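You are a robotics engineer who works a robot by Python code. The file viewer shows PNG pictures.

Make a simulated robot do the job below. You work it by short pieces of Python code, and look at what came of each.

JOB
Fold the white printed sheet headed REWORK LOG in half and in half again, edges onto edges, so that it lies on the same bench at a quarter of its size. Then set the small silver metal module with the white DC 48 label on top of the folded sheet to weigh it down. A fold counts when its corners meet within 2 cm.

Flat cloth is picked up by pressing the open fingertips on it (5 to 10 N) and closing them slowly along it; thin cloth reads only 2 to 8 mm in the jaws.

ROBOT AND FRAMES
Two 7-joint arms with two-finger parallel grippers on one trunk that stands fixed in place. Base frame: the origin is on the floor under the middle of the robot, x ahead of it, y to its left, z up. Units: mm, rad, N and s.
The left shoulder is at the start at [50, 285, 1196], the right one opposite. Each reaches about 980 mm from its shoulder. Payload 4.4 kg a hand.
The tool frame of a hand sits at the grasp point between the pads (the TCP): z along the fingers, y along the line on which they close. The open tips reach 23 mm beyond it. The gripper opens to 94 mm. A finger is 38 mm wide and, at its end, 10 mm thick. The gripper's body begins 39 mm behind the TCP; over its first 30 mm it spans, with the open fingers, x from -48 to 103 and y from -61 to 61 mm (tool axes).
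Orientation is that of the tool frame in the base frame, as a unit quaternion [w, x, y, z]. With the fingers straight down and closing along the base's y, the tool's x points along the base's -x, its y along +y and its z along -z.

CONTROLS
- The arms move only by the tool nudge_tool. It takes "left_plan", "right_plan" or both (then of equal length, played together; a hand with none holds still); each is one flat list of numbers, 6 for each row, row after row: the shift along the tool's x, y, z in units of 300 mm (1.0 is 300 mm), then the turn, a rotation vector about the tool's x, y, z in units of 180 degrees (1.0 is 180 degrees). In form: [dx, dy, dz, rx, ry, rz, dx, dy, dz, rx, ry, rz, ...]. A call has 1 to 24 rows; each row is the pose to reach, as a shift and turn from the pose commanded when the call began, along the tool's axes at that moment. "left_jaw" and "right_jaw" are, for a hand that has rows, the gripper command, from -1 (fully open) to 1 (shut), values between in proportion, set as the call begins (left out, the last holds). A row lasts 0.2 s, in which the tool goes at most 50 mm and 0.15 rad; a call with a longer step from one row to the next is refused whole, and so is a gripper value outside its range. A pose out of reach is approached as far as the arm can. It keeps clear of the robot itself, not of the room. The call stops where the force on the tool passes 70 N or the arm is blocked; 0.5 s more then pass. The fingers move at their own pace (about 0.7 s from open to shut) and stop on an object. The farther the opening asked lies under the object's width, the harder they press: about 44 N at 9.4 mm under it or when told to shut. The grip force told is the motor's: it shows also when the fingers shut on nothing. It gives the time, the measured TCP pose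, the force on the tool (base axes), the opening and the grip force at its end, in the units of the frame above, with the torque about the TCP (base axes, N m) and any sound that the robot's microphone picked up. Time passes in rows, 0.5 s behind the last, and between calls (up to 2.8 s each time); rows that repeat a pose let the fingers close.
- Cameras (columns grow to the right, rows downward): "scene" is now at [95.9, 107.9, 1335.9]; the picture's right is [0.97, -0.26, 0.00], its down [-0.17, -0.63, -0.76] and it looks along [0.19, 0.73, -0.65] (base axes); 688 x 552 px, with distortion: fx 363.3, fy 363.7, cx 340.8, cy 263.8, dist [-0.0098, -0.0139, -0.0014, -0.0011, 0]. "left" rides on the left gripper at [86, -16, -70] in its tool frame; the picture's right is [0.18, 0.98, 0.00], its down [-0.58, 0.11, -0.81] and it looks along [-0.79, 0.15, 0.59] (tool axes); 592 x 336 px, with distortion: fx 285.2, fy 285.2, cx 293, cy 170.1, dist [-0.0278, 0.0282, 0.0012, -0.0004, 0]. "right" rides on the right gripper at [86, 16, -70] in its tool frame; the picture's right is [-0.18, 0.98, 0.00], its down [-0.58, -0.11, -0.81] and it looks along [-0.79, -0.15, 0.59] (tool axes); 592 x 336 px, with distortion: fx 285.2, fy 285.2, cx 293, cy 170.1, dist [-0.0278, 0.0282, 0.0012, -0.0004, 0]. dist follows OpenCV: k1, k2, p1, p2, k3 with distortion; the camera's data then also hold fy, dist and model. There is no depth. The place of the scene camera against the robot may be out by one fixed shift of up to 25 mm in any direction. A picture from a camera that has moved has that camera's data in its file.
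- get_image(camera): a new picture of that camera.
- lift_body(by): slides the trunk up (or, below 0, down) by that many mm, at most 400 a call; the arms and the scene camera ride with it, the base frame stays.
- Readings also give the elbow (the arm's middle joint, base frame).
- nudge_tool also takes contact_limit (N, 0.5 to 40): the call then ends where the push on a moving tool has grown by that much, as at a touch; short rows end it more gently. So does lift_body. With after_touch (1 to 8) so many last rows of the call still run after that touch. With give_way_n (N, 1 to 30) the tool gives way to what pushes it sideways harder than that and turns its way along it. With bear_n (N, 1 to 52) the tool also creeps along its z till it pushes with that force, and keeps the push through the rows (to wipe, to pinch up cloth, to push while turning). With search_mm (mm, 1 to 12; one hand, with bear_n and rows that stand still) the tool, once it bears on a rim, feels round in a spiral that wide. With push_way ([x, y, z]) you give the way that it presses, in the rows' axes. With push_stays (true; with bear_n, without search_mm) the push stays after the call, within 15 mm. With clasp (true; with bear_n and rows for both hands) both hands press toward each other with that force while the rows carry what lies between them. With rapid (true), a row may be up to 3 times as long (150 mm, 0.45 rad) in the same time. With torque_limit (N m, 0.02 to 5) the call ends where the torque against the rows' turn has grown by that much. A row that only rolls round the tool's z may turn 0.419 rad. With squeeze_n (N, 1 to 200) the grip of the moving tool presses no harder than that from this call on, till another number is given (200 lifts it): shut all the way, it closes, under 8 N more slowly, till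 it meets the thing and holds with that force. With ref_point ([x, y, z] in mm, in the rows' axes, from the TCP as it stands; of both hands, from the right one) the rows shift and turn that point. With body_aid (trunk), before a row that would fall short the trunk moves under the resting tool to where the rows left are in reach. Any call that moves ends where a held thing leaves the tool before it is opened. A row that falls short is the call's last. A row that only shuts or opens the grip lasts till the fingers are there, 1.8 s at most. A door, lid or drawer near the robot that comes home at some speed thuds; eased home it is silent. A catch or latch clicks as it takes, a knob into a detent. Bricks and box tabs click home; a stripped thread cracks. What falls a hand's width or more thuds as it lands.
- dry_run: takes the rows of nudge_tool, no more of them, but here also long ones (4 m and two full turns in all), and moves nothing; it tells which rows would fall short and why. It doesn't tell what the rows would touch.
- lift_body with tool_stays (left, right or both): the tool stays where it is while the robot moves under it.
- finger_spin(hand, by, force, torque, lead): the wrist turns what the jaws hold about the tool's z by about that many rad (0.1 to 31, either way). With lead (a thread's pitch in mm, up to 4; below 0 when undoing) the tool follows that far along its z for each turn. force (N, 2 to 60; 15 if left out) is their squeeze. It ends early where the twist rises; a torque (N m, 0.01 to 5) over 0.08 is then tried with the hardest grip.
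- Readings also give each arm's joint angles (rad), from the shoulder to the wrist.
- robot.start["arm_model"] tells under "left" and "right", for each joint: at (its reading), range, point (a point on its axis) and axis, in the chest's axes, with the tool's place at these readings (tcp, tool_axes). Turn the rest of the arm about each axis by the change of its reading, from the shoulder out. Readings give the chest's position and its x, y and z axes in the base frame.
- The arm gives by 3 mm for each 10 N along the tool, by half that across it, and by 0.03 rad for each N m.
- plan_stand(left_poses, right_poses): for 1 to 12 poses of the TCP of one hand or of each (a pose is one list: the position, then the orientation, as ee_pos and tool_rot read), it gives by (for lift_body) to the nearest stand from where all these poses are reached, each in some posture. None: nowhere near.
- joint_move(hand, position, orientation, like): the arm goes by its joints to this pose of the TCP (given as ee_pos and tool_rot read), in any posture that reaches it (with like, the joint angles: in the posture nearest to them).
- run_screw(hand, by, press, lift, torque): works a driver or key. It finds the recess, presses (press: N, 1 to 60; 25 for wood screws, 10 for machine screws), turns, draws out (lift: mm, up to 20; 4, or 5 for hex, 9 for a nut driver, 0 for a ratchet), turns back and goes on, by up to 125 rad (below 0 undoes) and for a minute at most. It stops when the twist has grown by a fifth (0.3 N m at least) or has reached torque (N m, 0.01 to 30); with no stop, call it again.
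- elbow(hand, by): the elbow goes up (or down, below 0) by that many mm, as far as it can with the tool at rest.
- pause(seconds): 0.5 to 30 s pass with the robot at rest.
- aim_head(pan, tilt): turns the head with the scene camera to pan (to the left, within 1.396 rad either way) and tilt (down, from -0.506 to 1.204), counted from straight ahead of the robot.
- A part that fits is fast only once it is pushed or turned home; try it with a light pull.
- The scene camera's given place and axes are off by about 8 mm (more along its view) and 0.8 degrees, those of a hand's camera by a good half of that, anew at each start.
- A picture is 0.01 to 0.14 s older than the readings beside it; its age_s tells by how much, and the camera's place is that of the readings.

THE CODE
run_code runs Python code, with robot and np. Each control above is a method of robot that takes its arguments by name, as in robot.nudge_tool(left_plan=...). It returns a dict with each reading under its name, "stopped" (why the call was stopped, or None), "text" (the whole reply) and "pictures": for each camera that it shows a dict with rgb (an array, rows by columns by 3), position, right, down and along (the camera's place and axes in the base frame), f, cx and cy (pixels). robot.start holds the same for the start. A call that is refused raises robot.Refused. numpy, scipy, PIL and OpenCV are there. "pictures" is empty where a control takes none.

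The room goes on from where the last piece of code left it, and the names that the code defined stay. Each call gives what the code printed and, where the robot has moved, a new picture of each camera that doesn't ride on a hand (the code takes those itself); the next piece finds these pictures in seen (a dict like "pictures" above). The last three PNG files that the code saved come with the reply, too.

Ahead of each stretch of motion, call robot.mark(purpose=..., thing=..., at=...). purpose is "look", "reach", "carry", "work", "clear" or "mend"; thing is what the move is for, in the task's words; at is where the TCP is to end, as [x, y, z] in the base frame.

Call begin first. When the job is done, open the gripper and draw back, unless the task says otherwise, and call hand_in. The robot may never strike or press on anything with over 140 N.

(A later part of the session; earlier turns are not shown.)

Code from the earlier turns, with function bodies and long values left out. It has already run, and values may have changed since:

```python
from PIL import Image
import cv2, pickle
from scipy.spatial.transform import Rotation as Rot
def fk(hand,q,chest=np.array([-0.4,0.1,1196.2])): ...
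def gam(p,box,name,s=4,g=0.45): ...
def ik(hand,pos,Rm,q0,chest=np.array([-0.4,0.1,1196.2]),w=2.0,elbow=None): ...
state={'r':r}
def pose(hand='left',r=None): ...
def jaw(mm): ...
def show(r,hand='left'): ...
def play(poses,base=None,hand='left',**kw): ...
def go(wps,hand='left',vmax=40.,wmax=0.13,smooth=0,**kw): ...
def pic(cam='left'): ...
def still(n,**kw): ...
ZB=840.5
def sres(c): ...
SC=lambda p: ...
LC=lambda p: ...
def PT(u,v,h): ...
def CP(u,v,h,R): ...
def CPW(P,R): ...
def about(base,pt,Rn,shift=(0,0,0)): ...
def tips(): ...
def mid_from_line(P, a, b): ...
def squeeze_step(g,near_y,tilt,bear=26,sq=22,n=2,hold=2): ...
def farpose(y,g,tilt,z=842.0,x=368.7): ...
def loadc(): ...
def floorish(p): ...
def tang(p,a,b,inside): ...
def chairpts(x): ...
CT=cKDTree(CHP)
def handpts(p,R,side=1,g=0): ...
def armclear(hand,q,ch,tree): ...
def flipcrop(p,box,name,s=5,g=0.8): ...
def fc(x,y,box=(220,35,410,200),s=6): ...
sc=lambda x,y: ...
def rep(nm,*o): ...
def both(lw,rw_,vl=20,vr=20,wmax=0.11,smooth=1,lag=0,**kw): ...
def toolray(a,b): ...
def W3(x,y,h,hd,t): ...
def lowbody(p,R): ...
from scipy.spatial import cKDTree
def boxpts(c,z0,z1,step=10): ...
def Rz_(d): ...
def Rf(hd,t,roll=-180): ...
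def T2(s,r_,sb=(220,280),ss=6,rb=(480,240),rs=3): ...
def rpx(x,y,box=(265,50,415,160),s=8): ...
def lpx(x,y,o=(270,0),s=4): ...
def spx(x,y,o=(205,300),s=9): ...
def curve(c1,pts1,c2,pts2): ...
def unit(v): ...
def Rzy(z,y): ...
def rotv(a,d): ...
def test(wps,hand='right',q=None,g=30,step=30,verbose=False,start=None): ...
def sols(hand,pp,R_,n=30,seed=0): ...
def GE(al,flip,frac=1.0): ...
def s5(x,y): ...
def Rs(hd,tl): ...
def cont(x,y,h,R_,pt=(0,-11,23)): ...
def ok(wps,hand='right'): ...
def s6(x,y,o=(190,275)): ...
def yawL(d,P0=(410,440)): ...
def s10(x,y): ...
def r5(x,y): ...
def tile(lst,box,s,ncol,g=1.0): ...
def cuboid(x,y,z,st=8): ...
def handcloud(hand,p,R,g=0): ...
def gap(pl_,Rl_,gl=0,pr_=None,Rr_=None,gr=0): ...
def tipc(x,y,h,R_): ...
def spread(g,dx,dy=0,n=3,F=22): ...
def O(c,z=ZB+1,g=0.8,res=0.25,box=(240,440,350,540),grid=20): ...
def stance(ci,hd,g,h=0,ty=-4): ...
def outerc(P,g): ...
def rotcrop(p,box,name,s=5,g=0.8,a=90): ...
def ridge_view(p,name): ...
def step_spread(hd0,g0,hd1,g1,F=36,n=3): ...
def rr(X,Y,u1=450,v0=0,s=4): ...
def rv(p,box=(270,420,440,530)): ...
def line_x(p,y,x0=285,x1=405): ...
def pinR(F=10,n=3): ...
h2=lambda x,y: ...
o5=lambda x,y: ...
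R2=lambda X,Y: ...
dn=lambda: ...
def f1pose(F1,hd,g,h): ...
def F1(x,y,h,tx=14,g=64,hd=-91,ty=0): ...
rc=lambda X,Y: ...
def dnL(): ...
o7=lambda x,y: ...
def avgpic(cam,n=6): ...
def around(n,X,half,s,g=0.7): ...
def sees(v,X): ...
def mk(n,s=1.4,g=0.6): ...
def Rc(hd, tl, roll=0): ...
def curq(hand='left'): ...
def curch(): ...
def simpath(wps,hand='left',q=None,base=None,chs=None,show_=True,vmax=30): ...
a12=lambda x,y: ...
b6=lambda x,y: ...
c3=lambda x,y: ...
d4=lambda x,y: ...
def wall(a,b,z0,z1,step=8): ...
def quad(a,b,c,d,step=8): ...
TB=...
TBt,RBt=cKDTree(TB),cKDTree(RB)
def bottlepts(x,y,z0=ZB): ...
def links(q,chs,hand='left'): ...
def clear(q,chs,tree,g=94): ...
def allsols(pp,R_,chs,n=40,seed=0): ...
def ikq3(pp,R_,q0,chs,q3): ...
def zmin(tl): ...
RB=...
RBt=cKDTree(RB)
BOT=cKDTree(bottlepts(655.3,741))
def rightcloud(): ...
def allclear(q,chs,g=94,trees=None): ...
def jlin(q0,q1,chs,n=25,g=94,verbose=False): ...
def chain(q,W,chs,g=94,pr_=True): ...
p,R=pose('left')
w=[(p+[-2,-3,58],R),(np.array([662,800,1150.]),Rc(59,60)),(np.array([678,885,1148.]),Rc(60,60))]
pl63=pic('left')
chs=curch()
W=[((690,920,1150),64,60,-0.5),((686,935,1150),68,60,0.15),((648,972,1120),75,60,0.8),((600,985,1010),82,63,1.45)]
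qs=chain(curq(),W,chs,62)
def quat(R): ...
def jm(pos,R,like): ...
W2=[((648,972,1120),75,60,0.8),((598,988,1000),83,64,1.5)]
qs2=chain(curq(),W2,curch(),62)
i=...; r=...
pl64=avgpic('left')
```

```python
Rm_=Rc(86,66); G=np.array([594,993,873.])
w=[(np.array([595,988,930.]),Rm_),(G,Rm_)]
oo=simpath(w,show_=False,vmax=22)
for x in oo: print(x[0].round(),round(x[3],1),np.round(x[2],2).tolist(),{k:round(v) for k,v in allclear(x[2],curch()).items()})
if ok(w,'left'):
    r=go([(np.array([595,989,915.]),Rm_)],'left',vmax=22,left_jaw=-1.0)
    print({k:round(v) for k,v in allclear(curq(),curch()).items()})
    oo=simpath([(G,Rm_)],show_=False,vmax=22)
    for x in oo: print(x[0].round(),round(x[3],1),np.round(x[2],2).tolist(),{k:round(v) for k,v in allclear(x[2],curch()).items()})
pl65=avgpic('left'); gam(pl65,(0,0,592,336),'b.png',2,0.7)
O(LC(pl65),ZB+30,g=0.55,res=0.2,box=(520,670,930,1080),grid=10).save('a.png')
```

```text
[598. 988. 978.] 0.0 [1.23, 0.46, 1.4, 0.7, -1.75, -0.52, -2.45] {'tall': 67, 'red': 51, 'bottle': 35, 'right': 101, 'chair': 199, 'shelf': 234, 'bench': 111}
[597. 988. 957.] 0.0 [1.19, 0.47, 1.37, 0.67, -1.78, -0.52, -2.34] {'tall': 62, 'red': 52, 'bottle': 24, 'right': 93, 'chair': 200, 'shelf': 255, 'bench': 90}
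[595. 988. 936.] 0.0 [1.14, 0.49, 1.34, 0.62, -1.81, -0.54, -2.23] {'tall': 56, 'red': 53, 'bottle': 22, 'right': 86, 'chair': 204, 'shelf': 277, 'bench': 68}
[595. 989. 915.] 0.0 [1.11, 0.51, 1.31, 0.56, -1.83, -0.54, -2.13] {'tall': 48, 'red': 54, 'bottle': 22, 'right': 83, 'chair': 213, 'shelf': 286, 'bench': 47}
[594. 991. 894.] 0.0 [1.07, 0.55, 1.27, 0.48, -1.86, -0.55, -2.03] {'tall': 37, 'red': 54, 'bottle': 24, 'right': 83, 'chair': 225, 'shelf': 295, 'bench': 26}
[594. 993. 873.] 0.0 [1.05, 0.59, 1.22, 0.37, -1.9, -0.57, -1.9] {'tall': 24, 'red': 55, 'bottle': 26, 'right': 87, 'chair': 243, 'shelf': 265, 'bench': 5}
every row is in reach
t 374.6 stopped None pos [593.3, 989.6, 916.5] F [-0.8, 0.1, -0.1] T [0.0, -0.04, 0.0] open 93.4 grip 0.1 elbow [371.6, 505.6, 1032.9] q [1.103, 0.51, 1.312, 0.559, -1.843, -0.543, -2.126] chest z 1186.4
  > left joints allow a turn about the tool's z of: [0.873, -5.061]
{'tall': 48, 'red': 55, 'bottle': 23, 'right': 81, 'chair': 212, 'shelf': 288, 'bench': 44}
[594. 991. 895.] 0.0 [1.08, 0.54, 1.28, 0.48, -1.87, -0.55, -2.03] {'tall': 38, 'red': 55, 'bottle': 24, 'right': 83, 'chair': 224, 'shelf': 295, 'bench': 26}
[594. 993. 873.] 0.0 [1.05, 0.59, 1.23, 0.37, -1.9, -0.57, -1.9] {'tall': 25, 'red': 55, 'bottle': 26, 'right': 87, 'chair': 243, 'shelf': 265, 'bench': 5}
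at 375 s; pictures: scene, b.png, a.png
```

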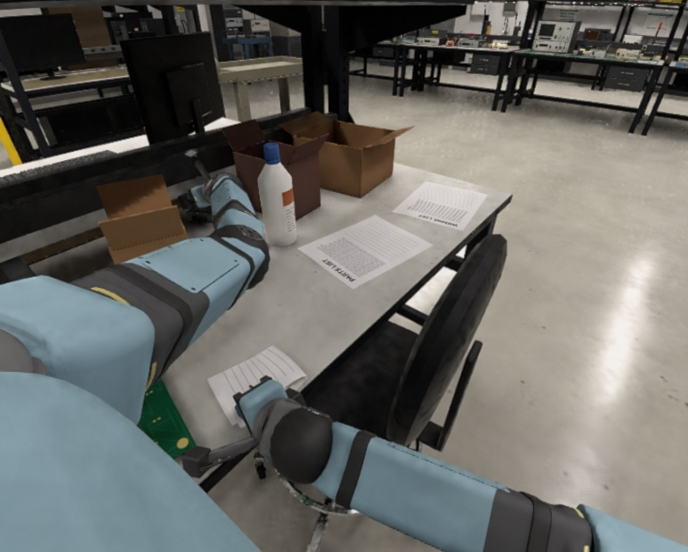

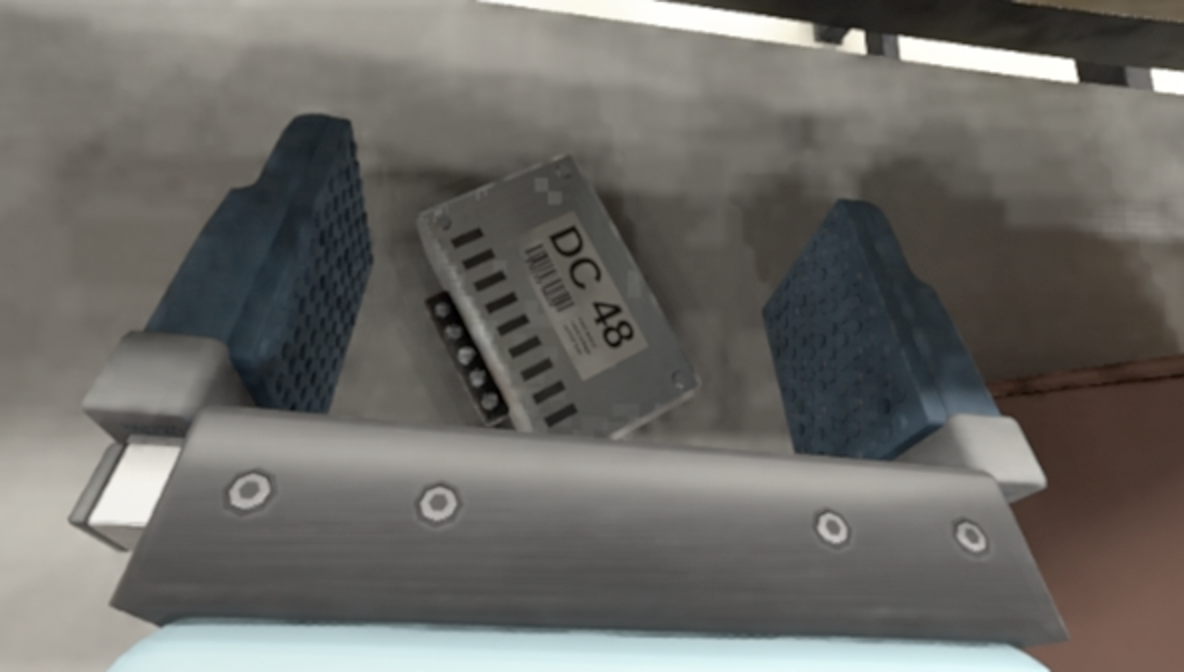

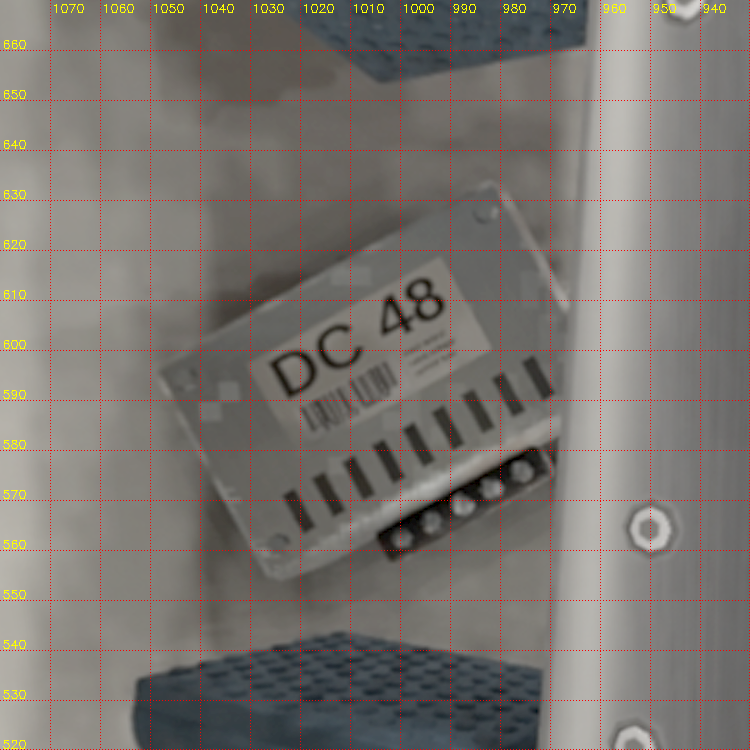

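```python
G=np.array([594.5,993,874.])
if ok([(G,Rm_)],'left'):
    r=go([(G,Rm_)],'left',vmax=8,contact_limit=12)
    if r['stopped'] is None:
        p,R=pose('left'); r=still(7,left_jaw=1.0,squeeze_n=40)
pl66=avgpic('left'); gam(pl66,(0,0,592,336),'b.png',2,0.7)
O(LC(pl66),ZB+30,g=0.55,res=0.2,box=(520,670,930,1080),grid=10).save('a.png')
```

```text
every row is in reach
t 376.9 stopped None pos [594.8, 993.4, 872.6] F [0.2, 0.3, 0.0] T [0.02, -0.01, -0.01] open 93.4 grip 0.1 elbow [344.6, 536.7, 1027.9] q [1.049, 0.604, 1.203, 0.347, -1.895, -0.578, -1.88] chest z 1186.4
  > left joints allow a turn about the tool's z of: [1.047, -4.887]
t 379.0 stopped None pos [594.2, 993.7, 873.2] F [-0.2, 0.7, 1.2] T [-0.1, -0.01, 0.0] open 80.1 grip 44.1 elbow [346.8, 539.8, 1027.0] q [1.051, 0.604, 1.201, 0.346, -1.892, -0.578, -1.876] chest z 1186.4
  > left joints allow a turn about the tool's z of: [1.047, -4.887]
at 379 s; pictures: scene, b.png, a.png
```

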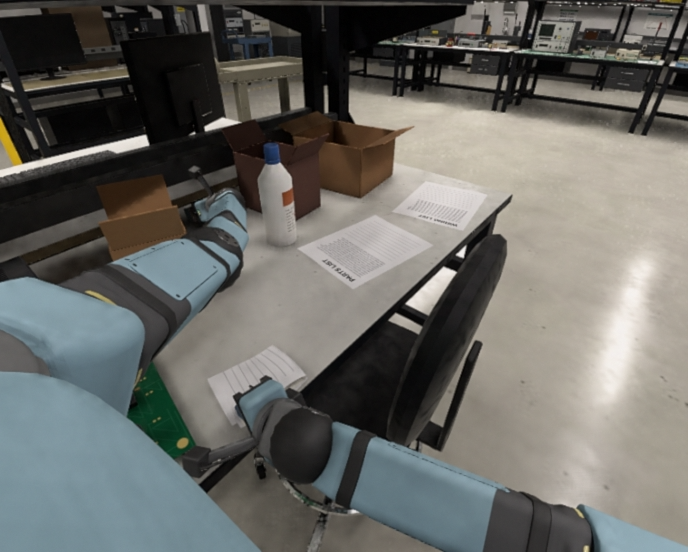

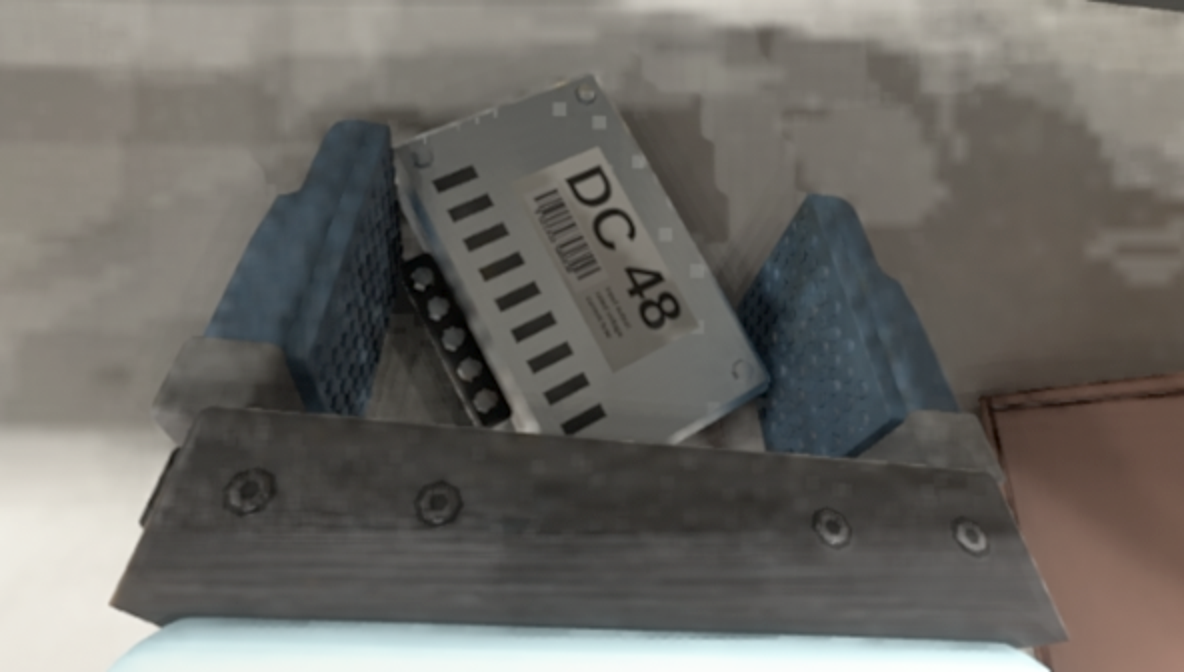

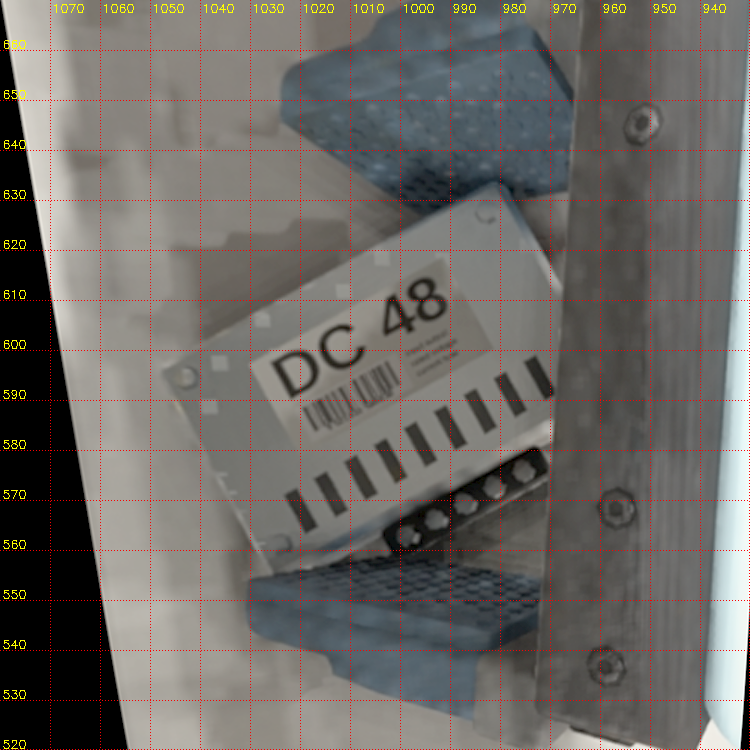

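```python
p,R=pose('left'); GM=(p.copy(),R.copy())
robot.mark(purpose='carry',thing='DC 48 module',at=[300.,462.,875.])
r=go([(p+[0,-2,14],R)],'left',vmax=6)
pl67=avgpic('left')
a=pl66['rgb'].astype(float); b_=pl67['rgb'].astype(float)
Image.fromarray(np.hstack([np.array(Image.fromarray((255*(x[20:240,170:430]/255.)**0.7).astype('u1')).resize((780,660),Image.BICUBIC)) for x in (a,b_)])).save('a.png')
g1=cv2.cvtColor(pl66['rgb'],cv2.COLOR_RGB2GRAY); g2=cv2.cvtColor(pl67['rgb'],cv2.COLOR_RGB2GRAY)
def track(g1,g2,pts=((228,90),(295,95),(327,152),(283,192),(262,152))):
    out=[]
    for u,v in pts:
        t=g1[v-10:v+11,u-10:u+11].astype('f4'); s=g2[v-25:v+26,u-25:u+26].astype('f4')
        t=cv2.resize(t,None,fx=4,fy=4,interpolation=cv2.INTER_CUBIC); s=cv2.resize(s,None,fx=4,fy=4,interpolation=cv2.INTER_CUBIC)
        m=cv2.matchTemplate(s,t,cv2.TM_CCOEFF_NORMED); m[:]=m; y,x=np.unravel_index(m.argmax(),m.shape); out.append((x/4-15,y/4-15,round(float(m.max()),2)))
    return out
print(track(g1,g2))
```

```text
t 380.3 stopped None pos [595.3, 990.9, 885.4] F [0.7, 0.1, -0.6] T [-0.01, 0.04, 0.01] open 80.1 grip 43.7 elbow [350.9, 527.3, 1022.8] q [1.058, 0.564, 1.236, 0.433, -1.857, -0.565, -1.97] chest z 1186.4
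  > left joints allow a turn about the tool's z of: [1.047, -4.887]
[(np.float64(0.0), np.float64(0.0), 1.0), (np.float64(0.0), np.float64(0.0), 0.98), (np.float64(0.0), np.float64(0.0), 0.98), (np.float64(0.0), np.float64(0.0), 1.0), (np.float64(0.0), np.float64(0.0), 1.0)]
at 380 s; pictures: scene, a.png
```

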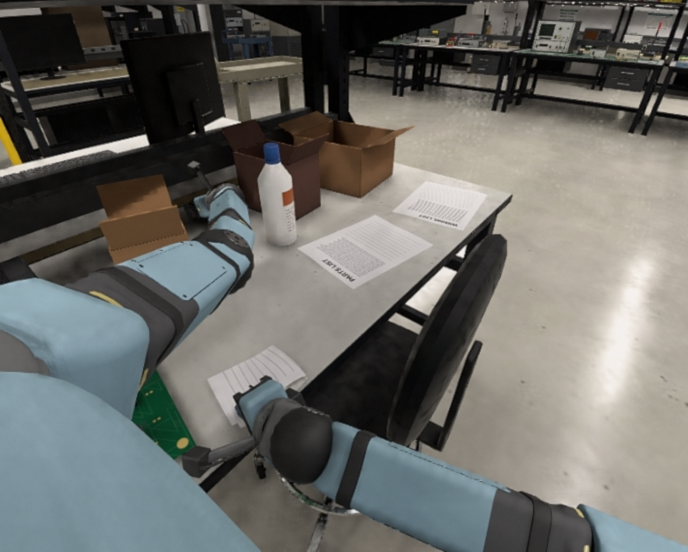

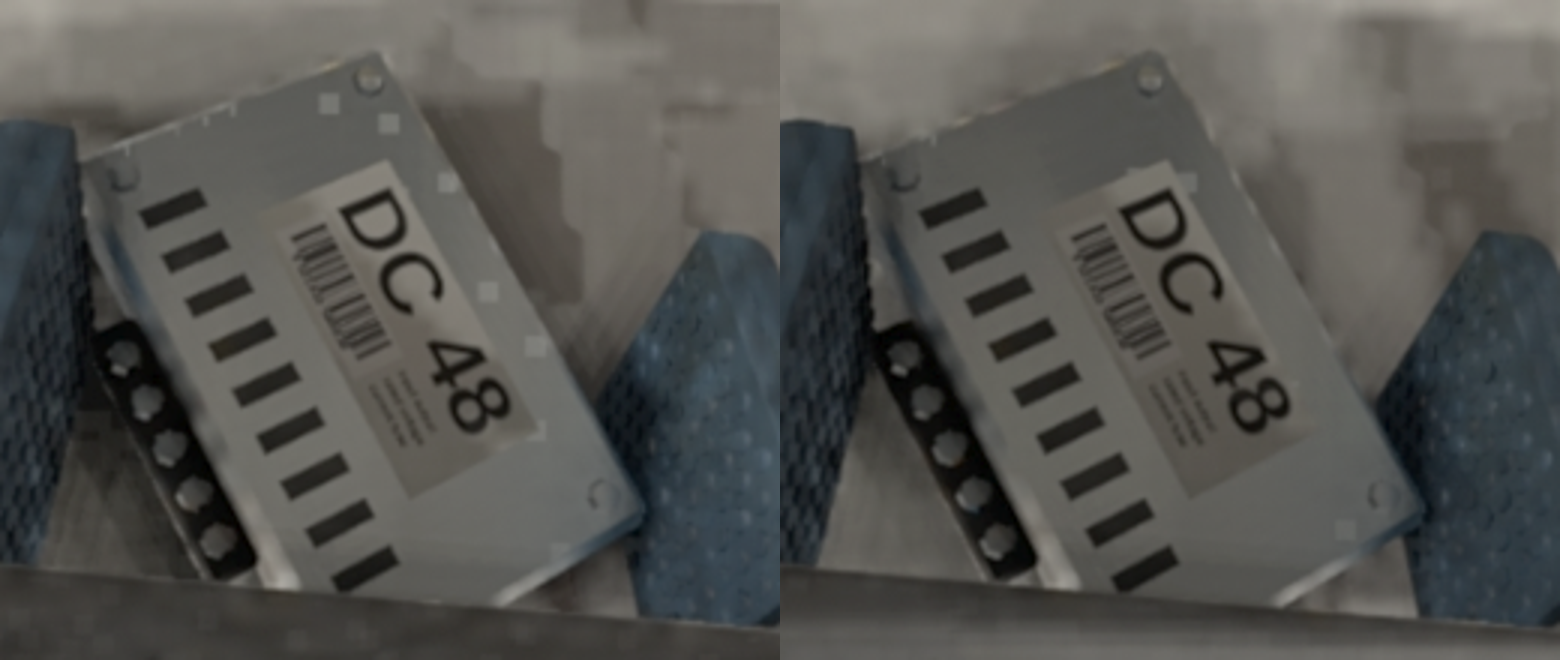

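```python
Mw=np.array([[597,1047.5],[553.5,1025],[555.5,1005],[573,971],[590.5,958.5],[634,981]])
Mp=np.vstack([boxpts(Mw,ZB,ZB+30,5),[[593.7,1003,ZB]]]); MT=(Mp-GM[0])@GM[1]
hd0=np.degrees(np.arctan2(GM[1][1,2],GM[1][0,2])); print('hd0',hd0,np.degrees(np.arccos(-GM[1][2,2])))
def Rmod(hd): return Rot.from_rotvec([0,0,np.radians(hd-hd0)]).as_matrix()@GM[1]
def placepose(cx,cy,hd,h=0): R=Rmod(hd); return (np.array([cx,cy,ZB+h])-R@MT[-1],R)
def modpts(p,R): return p+MT@R.T
RA=cKDTree(rightcloud())
PCB=cKDTree(np.vstack([quad((200,425,850),(243,645,850),(-90,700,850),(-130,490,850)),quad((160,440,885),(170,500,885),(-100,560,885),(-110,500,885))]))
for hd in (-90,-110,-125):
  for c_ in ((303,463),):
    pp,R_=placepose(*c_,hd); m=modpts(pp,R_)
    print(hd,pp.round(),'mod-right',round(RA.query(m)[0].min(),1),'hand-right',round(RA.query(handcloud('left',pp,R_,94))[0].min(),1),'corners',[(pp+R_@(GM[1].T@(np.r_[a,ZB]-GM[0])))[:2].round().tolist() for a in Mw[[0,1,4,5]]])
    rs=np.random.RandomState(1); seenq=[]
    for i in range(14):
        q0=np.r_[rs.uniform(0.3,1.4),1.6,rs.uniform(-1.6,-0.5),2.1,rs.uniform(-2.8,2.8),rs.uniform(-2,2),rs.uniform(-3,3)]
        q,e=ik('left',pp,R_,q0,curch(),w=0.3)
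        if e<1: seenq.append(q)
    for q in sorted(seenq,key=lambda q:q[4])[::3]: print('   ',np.round(q,2).tolist(),fk('left',q,curch())[2][3].round(),{k:round(v) for k,v in allclear(q,curch()).items()})
```

```text
hd0 86.08227870459746 65.99431311818991
-90 [302. 472. 873.] mod-right 4.0 hand-right 31.9 corners [[303.0, 418.0], [345.0, 444.0], [303.0, 508.0], [261.0, 482.0]]
    [-0.69, 2.06, -0.48, 1.97, -2.84, -1.02, 0.33] [ 183.  660. 1320.] {'tall': 41, 'red': 413, 'bottle': 286, 'right': 32, 'chair': 208, 'shelf': -45, 'bench': 5}
    [0.95, 1.71, -1.71, 1.97, -0.37, 1.04, -2.18] [  16.  703. 1207.] {'tall': 41, 'red': 413, 'bottle': 286, 'right': 32, 'chair': 208, 'shelf': 71, 'bench': 5}
    [0.72, 1.71, -1.51, 1.97, -0.33, 1.03, -2.22] [  25.  703. 1216.] {'tall': 41, 'red': 413, 'bottle': 286, 'right': 32, 'chair': 208, 'shelf': 62, 'bench': 5}
    [0.38, 1.72, -1.2, 1.97, -0.27, 1.02, -2.28] [  40.  702. 1231.] {'tall': 41, 'red': 413, 'bottle': 286, 'right': 32, 'chair': 208, 'shelf': 47, 'bench': 5}
    [0.54, 1.71, -1.34, 1.97, 2.84, -1.02, 0.89] [  33.  703. 1224.] {'tall': 41, 'red': 413, 'bottle': 286, 'right': 32, 'chair': 208, 'shelf': 54, 'bench': 5}
-110 [305. 472. 873.] mod-right 3.5 hand-right 42.2 corners [[288.0, 421.0], [336.0, 431.0], [318.0, 505.0], [270.0, 495.0]]
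    [-0.96, 2.33, -0.37, 1.9, -2.84, -1.2, 0.13] [ 293.  594. 1334.] {'tall': 40, 'red': 357, 'bottle': 227, 'right': 42, 'chair': 197, 'shelf': -61, 'bench': 5}
    [1.47, -0.05, 2.13, 1.9, -2.0, -1.99, -0.69] [ 467.  280. 1135.] {'tall': 40, 'red': 357, 'bottle': 227, 'right': 42, 'chair': 98, 'shelf': 342, 'bench': 5}
    [0.61, 1.61, -1.3, 1.9, -0.55, 1.31, -2.18] [  56.  705. 1187.] {'tall': 40, 'red': 357, 'bottle': 227, 'right': 42, 'chair': 197, 'shelf': 92, 'bench': 5}
    [0.48, 1.61, -1.17, 1.9, -0.54, 1.3, -2.18] [  57.  705. 1189.] {'tall': 40, 'red': 357, 'bottle': 227, 'right': 42, 'chair': 197, 'shelf': 90, 'bench': 5}
    [0.44, 1.61, -1.13, 1.9, 2.6, -1.3, 0.96] [  58.  705. 1190.] {'tall': 40, 'red': 357, 'bottle': 227, 'right': 42, 'chair': 197, 'shelf': 90, 'bench': 5}
-125 [307. 471. 873.] mod-right 6.9 hand-right 31.3 corners [[277.0, 427.0], [326.0, 423.0], [329.0, 499.0], [280.0, 503.0]]
    [1.38, -0.17, 2.02, 1.86, -2.07, -1.99, -0.85] [ 458.  231. 1100.] {'tall': 40, 'red': 334, 'bottle': 203, 'right': 31, 'chair': 54, 'shelf': 358, 'bench': 5}
    [0.49, 1.52, -1.1, 1.86, -0.71, 1.52, -2.17] [  75.  703. 1158.] {'tall': 40, 'red': 334, 'bottle': 203, 'right': 31, 'chair': 193, 'shelf': 116, 'bench': 5}
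    [0.58, 1.53, -1.19, 1.86, -0.7, 1.52, -2.17] [  76.  703. 1159.] {'tall': 40, 'red': 334, 'bottle': 203, 'right': 31, 'chair': 193, 'shelf': 115, 'bench': 5}
    [0.41, 1.52, -1.01, 1.86, 2.43, -1.52, 0.98] [  74.  703. 1156.] {'tall': 40, 'red': 334, 'bottle': 203, 'right': 31, 'chair': 193, 'shelf': 117, 'bench': 5}
at 380 s; pictures: none, as the robot has not moved
```

```python
def allclear2(q,chs,g=80):
    c=allclear(q,chs,g); p,R,_,_=fk('left',q,chs); m=modpts(p,R)
    for nm,t in dict(tall=TBt,red=RBt,bottle=BOT,right=RA,chair=CT).items(): c[nm]=min(c[nm],t.query(m)[0].min())
    return c
def jlin2(q0,q1,chs,n=15,verbose=False):
    worst={}
    for t in np.linspace(0,1,n):
        q=q0+(q1-q0)*t; c=allclear2(q,chs)
        for k,v in c.items(): worst[k]=round(min(worst.get(k,1e9),v))
        if verbose:
            p,R,pts,_=fk('left',q,chs); print('  ',round(t,2),p.round(),'hd',round(np.degrees(np.arctan2(R[1,2],R[0,2]))),'tl',round(np.degrees(np.arccos(-R[2,2]))),'el',pts[3].round(),{k:round(v) for k,v in c.items()})
    return worst
chs=curch()
up=[(np.array([597,988,940.]),Rc(85,66)),(np.array([600,988,1010.]),Rc(83,64))]
oo=simpath(up,show_=False); print({k:round(min(allclear2(x[2],chs)[k] for x in oo)) for k in ('tall','red','bottle')},np.round(oo[-1][2],2).tolist())
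WB=[((648,972,1120),75,60,0.8),((686,935,1150),68,60,0.15),((690,920,1150),64,60,-0.5)]
qb=chain(oo[-1][2],WB,chs,80)
qq=[oo[-1][2]]+qb
for a,b_ in zip(qq[:-1],qq[1:]): print(jlin2(a,b_,chs,9))
HD=-122
pre=placepose(306,470,HD,70)
for q3 in (-1.0,-1.3):
    qp,e=ikq3(*pre,[0.6,1.55,-1.2,1.87,-0.7,1.5,-2.17],chs,q3); print(q3,np.round(qp,2).tolist(),e); print(jlin2(qb[-1],qp,chs,13,verbose=(q3==-1.0)))
```

```text
{'tall': 46, 'red': 53, 'bottle': 22} [1.29, 0.45, 1.4, 0.74, -1.71, -0.53, -2.55]
(648, 972, 1120) 0.0 [1.28, 0.56, 0.8, 0.67, -1.02, -0.88, -2.73] elbow [ 386.  521. 1100.] bulge [-5. 10. 13.] {'tall': 74, 'red': 39, 'bottle': 48, 'right': 112, 'chair': 202, 'shelf': 89, 'bench': 142}
(686, 935, 1150) 0.0 [1.18, 0.73, 0.15, 0.71, -0.38, -1.06, -2.61] elbow [ 346.  566. 1087.] bulge [-4.  7. 18.] {'tall': 45, 'red': 59, 'bottle': 75, 'right': 123, 'chair': 245, 'shelf': 54, 'bench': 170}
(690, 920, 1150) 0.0 [1.19, 0.97, -0.5, 0.79, 0.18, -1.09, -2.39] elbow [ 286.  624. 1112.] bulge [ 4. -0. 21.] {'tall': 33, 'red': 101, 'bottle': 86, 'right': 132, 'chair': 293, 'shelf': 39, 'bench': 170}
{'tall': 74, 'red': 39, 'bottle': 48, 'right': 112, 'chair': 202, 'shelf': 89, 'bench': 142}
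{'tall': 45, 'red': 50, 'bottle': 75, 'right': 123, 'chair': 245, 'shelf': 54, 'bench': 170}
{'tall': 33, 'red': 63, 'bottle': 86, 'right': 132, 'chair': 293, 'shelf': 39, 'bench': 170}
-1.0 [0.49, 1.64, -1.0, 1.94, -0.6, 1.54, -2.11] 2.7133641800052867e-05
   0.0 [ 690.  920. 1150.] hd 64 tl 60 el [ 286.  624. 1112.] {'tall': 33, 'red': 74, 'bottle': 94, 'right': 165, 'chair': 356, 'shelf': 59, 'bench': 200}
   0.08 [ 701.  917. 1177.] hd 57 tl 74 el [ 264.  637. 1106.] {'tall': 27, 'red': 105, 'bottle': 95, 'right': 166, 'chair': 366, 'shelf': 42, 'bench': 195}
   0.17 [ 714.  896. 1199.] hd 48 tl 86 el [ 241.  649. 1102.] {'tall': 23, 'red': 121, 'bottle': 83, 'right': 169, 'chair': 377, 'shelf': 35, 'bench': 194}
   0.25 [ 725.  857. 1208.] hd 35 tl 94 el [ 218.  660. 1101.] {'tall': 21, 'red': 106, 'bottle': 69, 'right': 173, 'chair': 386, 'shelf': 35, 'bench': 195}
   0.33 [ 731.  806. 1203.] hd 21 tl 99 el [ 196.  670. 1103.] {'tall': 21, 'red': 84, 'bottle': 52, 'right': 178, 'chair': 394, 'shelf': 45, 'bench': 198}
   0.42 [ 727.  745. 1182.] hd 5 tl 98 el [ 173.  679. 1108.] {'tall': 22, 'red': 64, 'bottle': 33, 'right': 183, 'chair': 401, 'shelf': 69, 'bench': 205}
   0.5 [ 709.  682. 1148.] hd -12 tl 94 el [ 152.  686. 1115.] {'tall': 22, 'red': 61, 'bottle': 15, 'right': 189, 'chair': 389, 'shelf': 103, 'bench': 214}
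   0.58 [ 675.  622. 1104.] hd -28 tl 86 el [ 131.  692. 1124.] {'tall': 17, 'red': 92, 'bottle': 31, 'right': 194, 'chair': 318, 'shelf': 140, 'bench': 209}
   0.67 [ 624.  569. 1055.] hd -44 tl 77 el [ 112.  697. 1136.] {'tall': 6, 'red': 141, 'bottle': 72, 'right': 199, 'chair': 265, 'shelf': 135, 'bench': 163}
   0.75 [ 557.  527. 1010.] hd -61 tl 69 el [  94.  701. 1150.] {'tall': -1, 'red': 198, 'bottle': 110, 'right': 199, 'chair': 216, 'shelf': 125, 'bench': 119}
   0.83 [479. 498. 973.] hd -81 tl 63 el [  78.  703. 1166.] {'tall': 3, 'red': 242, 'bottle': 135, 'right': 150, 'chair': 186, 'shelf': 114, 'bench': 87}
   0.92 [394. 482. 950.] hd -102 tl 62 el [  65.  705. 1184.] {'tall': 21, 'red': 274, 'bottle': 160, 'right': 86, 'chair': 190, 'shelf': 100, 'bench': 72}
   1.0 [310. 478. 943.] hd -122 tl 66 el [  53.  704. 1203.] {'tall': 30, 'red': 318, 'bottle': 199, 'right': 42, 'chair': 215, 'shelf': 79, 'bench': 75}
{'tall': -1, 'red': 61, 'bottle': 15, 'right': 42, 'chair': 186, 'shelf': 35, 'bench': 72}
-1.3 [0.8, 1.63, -1.3, 1.94, -0.61, 1.56, -2.09] 3.7949448599554014e-05
{'tall': 8, 'red': 74, 'bottle': 38, 'right': 42, 'chair': 182, 'shelf': 13, 'bench': 75}
at 380 s; pictures: none, as the robot has not moved
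```

```python
HC=handcloud('left',np.zeros(3),np.eye(3),80); HC=np.vstack([HC[::3],MT[::4]])
ALL=cKDTree(np.vstack([TB,RB,BOT.data,RA.data,CT.data]))
def fast(q,chs):
    C,rad,p,R,pts=links(q,chs); H=p+HC@R.T
    c=min((ALL.query(C,distance_upper_bound=160)[0]-rad).min(),ALL.query(H,distance_upper_bound=90)[0].min())
    top=np.r_[(C[:,2]+rad)[C[:,1]+rad>590],H[H[:,1]>590,2],0].max()
    return min(c,1345-top),p,R
def seg(q0,q1,chs,n=8):
    out=[fast(q0+(q1-q0)*t,chs) for t in np.linspace(0,1,n)]; P=np.array([o[1] for o in out]); d=unit(P[-1]-P[0])
    dev=np.linalg.norm((P-P[0])-np.outer((P-P[0])@d,d),axis=1).max(); tl=[np.degrees(np.arccos(-o[2][2,2])) for o in out]
    return min(o[0] for o in out[1:-1]),dev,max(abs(t-66) for t in tl),np.linalg.norm(np.diff(P,axis=0),axis=1).sum()
pre=placepose(312,462,-120,85); qp,e=ikq3(*pre,[0.6,1.55,-1.2,1.87,-0.7,1.5,-2.17],chs,-1.2); print(np.round(qp,2),fast(qp,chs)[0])
def score(qm,q0=qb[-1]):
    a=seg(q0,qm,chs); b_=seg(qm,qp,chs); c=min(a[0],b_[0],fast(qm,chs)[0])
    return min(c,45)-0.3*max(0,max(a[1],b_[1])-110)-0.3*max(0,max(a[2],b_[2])-22)-0.01*(a[3]+b_[3]),a,b_
rs=np.random.RandomState(0); best=np.array([1.15,1.35,-1.1,1.6,0.1,-0.3,-2.2]); sb=score(best); print(sb)
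for it in range(260):
    q=best+rs.randn(7)*np.array([.1,.08,.1,.1,.2,.25,.1])*(0.9 if it<140 else 0.4); s_=score(q)
    if s_[0]>sb[0]: best,sb=q,s_
print(np.round(best,2).tolist(),sb); qm=best
print(jlin2(qb[-1],qm,chs,7,True)); print(jlin2(qm,qp,chs,9,True))
```

```text
[ 0.7  1.6 -1.2  2.  -0.6  1.5 -2. ] 34.64563047597481
(np.float64(-16.79872911810135), (np.float64(-6.756677482130499), np.float64(84.24949961495217), np.float64(26.437211333726438), np.float64(353.29327860935575)), (np.float64(33.44227908244775), np.float64(86.71441417305587), np.float64(24.209861869122165), np.float64(517.7955449759362)))
[0.97, 1.41, -1.22, 1.98, 0.94, -0.39, -2.59] (np.float64(27.20742384484416), (np.float64(36.34860716232192), np.float64(107.58686371500023), np.float64(6.981814979287883), np.float64(576.0141973544331)), (np.float64(55.81064082729516), np.float64(64.2627782109033), np.float64(18.78571747172346), np.float64(338.10413439334263)))
   0.0 [ 690.  920. 1150.] hd 64 tl 60 el [ 286.  624. 1112.] {'tall': 33, 'red': 74, 'bottle': 94, 'right': 165, 'chair': 356, 'shelf': 59, 'bench': 200}
   0.17 [ 717.  867. 1177.] hd 51 tl 68 el [ 260.  641. 1111.] {'tall': 37, 'red': 108, 'bottle': 81, 'right': 169, 'chair': 370, 'shelf': 37, 'bench': 202}
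   0.33 [ 737.  794. 1175.] hd 38 tl 72 el [ 234.  655. 1113.] {'tall': 39, 'red': 69, 'bottle': 61, 'right': 175, 'chair': 383, 'shelf': 41, 'bench': 207}
   0.5 [ 739.  708. 1145.] hd 24 tl 72 el [ 206.  668. 1117.] {'tall': 42, 'red': 48, 'bottle': 35, 'right': 181, 'chair': 388, 'shelf': 70, 'bench': 214}
   0.67 [ 717.  619. 1094.] hd 10 tl 68 el [ 179.  680. 1124.] {'tall': 48, 'red': 68, 'bottle': 57, 'right': 188, 'chair': 311, 'shelf': 117, 'bench': 219}
   0.83 [ 668.  532. 1035.] hd -5 tl 64 el [ 151.  689. 1133.] {'tall': 56, 'red': 165, 'bottle': 114, 'right': 194, 'chair': 215, 'shelf': 140, 'bench': 162}
   1.0 [594. 452. 980.] hd -21 tl 59 el [ 123.  696. 1144.] {'tall': 70, 'red': 273, 'bottle': 196, 'right': 186, 'chair': 130, 'shelf': 128, 'bench': 110}
{'tall': 33, 'red': 48, 'bottle': 35, 'right': 165, 'chair': 130, 'shelf': 37, 'bench': 110}
   0.0 [594. 452. 980.] hd -21 tl 59 el [ 123.  696. 1144.] {'tall': 70, 'red': 273, 'bottle': 196, 'right': 186, 'chair': 130, 'shelf': 128, 'bench': 110}
   0.12 [ 594.  449. 1002.] hd -26 tl 70 el [ 112.  698. 1149.] {'tall': 70, 'red': 271, 'bottle': 194, 'right': 182, 'chair': 133, 'shelf': 125, 'bench': 128}
   0.25 [ 580.  440. 1018.] hd -33 tl 79 el [ 102.  700. 1155.] {'tall': 70, 'red': 282, 'bottle': 196, 'right': 185, 'chair': 131, 'shelf': 121, 'bench': 136}
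   0.38 [ 554.  428. 1026.] hd -44 tl 84 el [  91.  702. 1161.] {'tall': 69, 'red': 294, 'bottle': 203, 'right': 176, 'chair': 129, 'shelf': 117, 'bench': 139}
   0.5 [ 517.  417. 1024.] hd -57 tl 85 el [  81.  703. 1168.] {'tall': 67, 'red': 307, 'bottle': 209, 'right': 160, 'chair': 117, 'shelf': 112, 'bench': 135}
   0.62 [ 471.  412. 1012.] hd -71 tl 82 el [  72.  704. 1175.] {'tall': 64, 'red': 313, 'bottle': 201, 'right': 126, 'chair': 110, 'shelf': 108, 'bench': 125}
   0.75 [420. 418. 994.] hd -86 tl 77 el [  63.  705. 1183.] {'tall': 60, 'red': 309, 'bottle': 197, 'right': 76, 'chair': 123, 'shelf': 100, 'bench': 111}
   0.88 [367. 438. 974.] hd -102 tl 71 el [  54.  705. 1192.] {'tall': 52, 'red': 310, 'bottle': 197, 'right': 48, 'chair': 158, 'shelf': 91, 'bench': 98}
   1.0 [316. 471. 958.] hd -120 tl 66 el [  46.  705. 1201.] {'tall': 36, 'red': 316, 'bottle': 201, 'right': 35, 'chair': 208, 'shelf': 82, 'bench': 90}
{'tall': 36, 'red': 271, 'bottle': 194, 'right': 35, 'chair': 110, 'shelf': 82, 'bench': 90}
at 380 s; pictures: none, as the robot has not moved
```

```python
for q3e in (-0.5,-0.62):
    WB=[((648,972,1120),75,60,0.8),((686,935,1150),68,60,0.1),((686,912,1146),62,60,q3e)]
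    qb=chain(oo[-1][2],WB,chs,80,pr_=False); print(jlin2(qb[1],qb[2],chs,9))
    w1=[(np.array([650,830,1168.]),Rc(50,58)),(np.array([610,690,1165.]),Rc(25,56)),(np.array([575,530,1060.]),Rc(-8,56))]
    o1=simpath(w1,q=qb[-1],base=fk('left',qb[-1],chs)[:2],show_=False,vmax=45)
    for x in o1: print(x[0].round(),round(x[3],1),np.round(x[2],2).tolist(),x[4][3].round(),{k:round(v) for k,v in allclear2(x[2],chs).items() if k in('tall','red','bottle','shelf')})
    q1=o1[-1][2]; qp,e=ikq3(*pre,[0.6,1.55,-1.2,1.87,-0.7,1.5,-2.17],chs,-1.1); print(jlin2(q1,qp,chs,9,q3e==-0.5),seg(q1,qp,chs))
```

```text
{'tall': 28, 'red': 63, 'bottle': 85, 'right': 135, 'chair': 298, 'shelf': 41, 'bench': 171}
[ 670.  876. 1156.] 0.0 [1.03, 1.08, -0.47, 1.08, 0.35, -1.17, -2.4] [ 236.  650. 1096.] {'tall': 26, 'red': 110, 'bottle': 73, 'shelf': 53}
[ 654.  839. 1166.] 0.0 [0.94, 1.15, -0.44, 1.25, 0.46, -1.22, -2.4] [ 205.  665. 1096.] {'tall': 29, 'red': 104, 'bottle': 65, 'shelf': 43}
[ 644.  807. 1168.] 0.0 [0.87, 1.21, -0.42, 1.38, 0.56, -1.22, -2.4] [ 181.  675. 1100.] {'tall': 37, 'red': 90, 'bottle': 51, 'shelf': 40}
[ 635.  777. 1167.] 0.0 [0.8, 1.26, -0.4, 1.48, 0.64, -1.2, -2.41] [ 160.  682. 1106.] {'tall': 46, 'red': 88, 'bottle': 46, 'shelf': 41}
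[ 626.  747. 1166.] 0.0 [0.74, 1.31, -0.39, 1.57, 0.73, -1.17, -2.41] [ 141.  689. 1115.] {'tall': 60, 'red': 92, 'bottle': 41, 'shelf': 41}
[ 618.  717. 1166.] 0.0 [0.69, 1.36, -0.38, 1.66, 0.81, -1.13, -2.42] [ 124.  694. 1126.] {'tall': 73, 'red': 91, 'bottle': 39, 'shelf': 42}
[ 609.  687. 1163.] 0.0 [0.65, 1.41, -0.37, 1.73, 0.88, -1.08, -2.43] [ 109.  698. 1139.] {'tall': 88, 'red': 100, 'bottle': 39, 'shelf': 44}
[ 604.  661. 1146.] 0.0 [0.59, 1.46, -0.39, 1.79, 0.93, -0.99, -2.42] [  94.  701. 1153.] {'tall': 97, 'red': 111, 'bottle': 43, 'shelf': 61}
[ 598.  635. 1129.] 0.0 [0.54, 1.51, -0.42, 1.85, 0.97, -0.89, -2.42] [  83.  703. 1166.] {'tall': 105, 'red': 130, 'bottle': 59, 'shelf': 79}
[ 592.  609. 1112.] 0.0 [0.5, 1.54, -0.44, 1.9, 1.0, -0.8, -2.44] [  76.  704. 1175.] {'tall': 108, 'red': 148, 'bottle': 77, 'shelf': 96}
[ 586.  582. 1094.] 0.0 [0.47, 1.55, -0.47, 1.94, 1.02, -0.73, -2.47] [  73.  704. 1180.] {'tall': 108, 'red': 161, 'bottle': 99, 'shelf': 109}
[ 581.  556. 1077.] 0.0 [0.45, 1.56, -0.49, 1.98, 1.04, -0.66, -2.52] [  72.  704. 1180.] {'tall': 106, 'red': 181, 'bottle': 118, 'shelf': 109}
[ 575.  530. 1060.] 0.0 [0.43, 1.55, -0.51, 2.01, 1.06, -0.61, -2.58] [  74.  704. 1176.] {'tall': 102, 'red': 204, 'bottle': 138, 'shelf': 111}
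   0.0 [ 575.  530. 1060.] hd -8 tl 56 el [  74.  704. 1176.] {'tall': 102, 'red': 204, 'bottle': 138, 'right': 199, 'chair': 227, 'shelf': 111, 'bench': 191}
   0.12 [ 587.  520. 1075.] hd -13 tl 68 el [  72.  704. 1180.] {'tall': 98, 'red': 209, 'bottle': 147, 'right': 199, 'chair': 220, 'shelf': 108, 'bench': 203}
   0.25 [ 583.  500. 1084.] hd -21 tl 78 el [  69.  704. 1184.] {'tall': 92, 'red': 226, 'bottle': 168, 'right': 199, 'chair': 205, 'shelf': 105, 'bench': 202}
   0.38 [ 565.  475. 1084.] hd -34 tl 84 el [  66.  705. 1188.] {'tall': 83, 'red': 255, 'bottle': 188, 'right': 199, 'chair': 185, 'shelf': 100, 'bench': 196}
   0.5 [ 533.  450. 1071.] hd -48 tl 85 el [  63.  705. 1191.] {'tall': 74, 'red': 283, 'bottle': 201, 'right': 199, 'chair': 166, 'shelf': 95, 'bench': 182}
   0.62 [ 488.  432. 1047.] hd -64 tl 82 el [  60.  705. 1195.] {'tall': 67, 'red': 304, 'bottle': 206, 'right': 160, 'chair': 139, 'shelf': 91, 'bench': 160}
   0.75 [ 433.  428. 1016.] hd -81 tl 76 el [  56.  705. 1198.] {'tall': 60, 'red': 304, 'bottle': 198, 'right': 101, 'chair': 133, 'shelf': 87, 'bench': 134}
   0.88 [374. 441. 984.] hd -100 tl 70 el [  52.  705. 1201.] {'tall': 50, 'red': 306, 'bottle': 196, 'right': 59, 'chair': 161, 'shelf': 82, 'bench': 108}
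   1.0 [316. 471. 958.] hd -120 tl 66 el [  48.  704. 1204.] {'tall': 36, 'red': 316, 'bottle': 201, 'right': 35, 'chair': 208, 'shelf': 79, 'bench': 90}
{'tall': 36, 'red': 204, 'bottle': 138, 'right': 35, 'chair': 133, 'shelf': 79, 'bench': 90} (np.float64(55.88680587026199), np.float64(79.78917575592811), np.float64(18.6254337325349), np.float64(372.6051848163965))
{'tall': 33, 'red': 63, 'bottle': 85, 'right': 135, 'chair': 298, 'shelf': 33, 'bench': 171}
[ 670.  876. 1156.] 0.0 [1.09, 1.12, -0.6, 1.08, 0.41, -1.15, -2.35] [ 228.  658. 1111.] {'tall': 34, 'red': 110, 'bottle': 73, 'shelf': 53}
[ 654.  839. 1166.] 0.0 [1.01, 1.2, -0.58, 1.25, 0.52, -1.19, -2.35] [ 196.  672. 1115.] {'tall': 40, 'red': 104, 'bottle': 65, 'shelf': 43}
[ 644.  807. 1168.] 0.0 [0.95, 1.26, -0.57, 1.38, 0.61, -1.18, -2.35] [ 172.  681. 1120.] {'tall': 51, 'red': 90, 'bottle': 51, 'shelf': 40}
[ 635.  777. 1167.] 0.0 [0.9, 1.32, -0.57, 1.48, 0.69, -1.16, -2.35] [ 152.  688. 1128.] {'tall': 62, 'red': 88, 'bottle': 46, 'shelf': 41}
[ 626.  747. 1166.] 0.0 [0.86, 1.37, -0.57, 1.57, 0.77, -1.13, -2.36] [ 134.  693. 1137.] {'tall': 75, 'red': 92, 'bottle': 41, 'shelf': 41}
[ 618.  717. 1166.] 0.0 [0.83, 1.41, -0.57, 1.66, 0.84, -1.09, -2.37] [ 118.  697. 1147.] {'tall': 88, 'red': 91, 'bottle': 39, 'shelf': 42}
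[ 609.  687. 1163.] 0.0 [0.81, 1.45, -0.57, 1.73, 0.9, -1.05, -2.39] [ 105.  700. 1157.] {'tall': 101, 'red': 100, 'bottle': 39, 'shelf': 44}
[ 604.  661. 1146.] 0.0 [0.76, 1.49, -0.6, 1.79, 0.94, -0.96, -2.39] [  92.  702. 1167.] {'tall': 106, 'red': 111, 'bottle': 43, 'shelf': 61}
[ 598.  635. 1129.] 0.0 [0.73, 1.53, -0.62, 1.85, 0.98, -0.87, -2.41] [  82.  703. 1174.] {'tall': 109, 'red': 130, 'bottle': 59, 'shelf': 79}
[ 592.  609. 1112.] 0.0 [0.7, 1.55, -0.65, 1.9, 1.0, -0.79, -2.43] [  76.  704. 1180.] {'tall': 110, 'red': 148, 'bottle': 77, 'shelf': 96}
[ 586.  582. 1094.] 0.0 [0.68, 1.56, -0.67, 1.94, 1.02, -0.72, -2.47] [  73.  704. 1182.] {'tall': 109, 'red': 161, 'bottle': 99, 'shelf': 108}
[ 581.  556. 1077.] 0.0 [0.65, 1.56, -0.69, 1.98, 1.04, -0.66, -2.51] [  72.  704. 1182.] {'tall': 107, 'red': 181, 'bottle': 118, 'shelf': 108}
[ 575.  530. 1060.] 0.0 [0.63, 1.55, -0.71, 2.01, 1.06, -0.6, -2.57] [  74.  704. 1179.] {'tall': 103, 'red': 204, 'bottle': 138, 'shelf': 109}
{'tall': 36, 'red': 204, 'bottle': 138, 'right': 35, 'chair': 134, 'shelf': 79, 'bench': 90} (np.float64(55.119025796216704), np.float64(77.88842354085907), np.float64(18.54882871520907), np.float64(369.1432276829938))
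at 380 s; pictures: none, as the robot has not moved
```

```python
if ok(up,'left'):
    r=go(up,'left',vmax=22,smooth=1)
    WB=[((648,972,1120),75,60,0.78),((686,935,1148),68,60,0.1),((686,912,1145),62,60,-0.6)]
    qb=chain(curq(),WB,curch(),80)
    for i in range(3):
        if r['stopped'] or r['left_opening']<78: break
        r=jm(WB[i][0],Rc(WB[i][1],WB[i][2]),qb[i])
        if np.abs(curq()-qb[i]).max()>0.2: break
pl68=avgpic('left'); gam(pl68,(0,0,592,336),'b.png',2,0.7)
print(track(g1,cv2.cvtColor(pl68['rgb'],cv2.COLOR_RGB2GRAY)))
```

```text
every row is in reach
t 382.0 stopped None pos [598.9, 989.1, 1012.4] F [-0.9, 0.0, -0.3] T [-0.03, 0.01, 0.01] open 80.1 grip 44.1 elbow [405.8, 484.8, 1092.0] q [1.311, 0.447, 1.436, 0.733, -1.758, -0.529, -2.548] chest z 1186.3
  > left joints allow a turn about the tool's z of: [0.524, -5.585]
(648, 972, 1120) 0.0 [1.27, 0.57, 0.78, 0.67, -1.0, -0.89, -2.73] elbow [ 385.  523. 1098.] bulge [-8. 12. 14.] {'tall': 76, 'red': 40, 'bottle': 47, 'right': 117, 'chair': 205, 'shelf': 89, 'bench': 142}
(686, 935, 1148) 0.0 [1.17, 0.75, 0.1, 0.71, -0.33, -1.06, -2.59] elbow [ 341.  572. 1087.] bulge [-4.  8. 20.] {'tall': 40, 'red': 59, 'bottle': 75, 'right': 122, 'chair': 246, 'shelf': 54, 'bench': 169}
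(686, 912, 1145) 0.0 [1.17, 1.03, -0.6, 0.86, 0.28, -1.09, -2.35] elbow [ 266.  638. 1114.] bulge [ 4.  1. 28.] {'tall': 32, 'red': 100, 'bottle': 85, 'right': 134, 'chair': 298, 'shelf': 36, 'bench': 169}
t 383.7 stopped None pos [647.1, 971.4, 1119.4] F [0.1, -0.2, -0.8] T [0.03, 0.01, -0.02] open 80.1 grip 44.0 elbow [389.0, 518.2, 1105.7] q [1.29, 0.553, 0.848, 0.658, -1.077, -0.855, -2.728] chest z 1190.5
  dq [0.02, -0.02, 0.07, -0.01, -0.08, 0.03, -0.0] R [0.2, -0.1, 15.9] [282.2, 393.3, 861.9]
t 385.7 stopped None pos [686.2, 935.1, 1145.9] F [0.4, 0.5, -1.7] T [0.0, -0.01, 0.0] open 80.1 grip 44.1 elbow [338.4, 573.9, 1087.6] q [1.18, 0.752, 0.089, 0.7, -0.326, -1.059, -2.585] chest z 1186.0
  dq [0.01, 0.0, -0.01, -0.01, 0.01, 0.0, 0.0] R [-0.3, -0.5, 13.1] [282.3, 393.5, 862.0]
t 387.5 stopped None pos [686.4, 911.5, 1144.8] F [-0.4, 0.2, -2.1] T [0.02, 0.01, 0.0] open 80.1 grip 43.8 elbow [264.6, 636.1, 1113.4] q [1.171, 1.025, -0.6, 0.859, 0.279, -1.082, -2.34] chest z 1187.9
  dq [-0.0, -0.0, 0.0, -0.0, -0.0, 0.01, 0.01] R [0.2, -0.9, 15.4] [282.3, 393.5, 861.9]
[(np.float64(0.0), np.float64(-0.25), 0.99), (np.float64(0.0), np.float64(-0.25), 0.98), (np.float64(0.0), np.float64(-0.25), 0.66), (np.float64(0.0), np.float64(-0.25), 1.0), (np.float64(-8.5), np.float64(-15.0), 0.99)]
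at 388 s; pictures: scene, b.png
```

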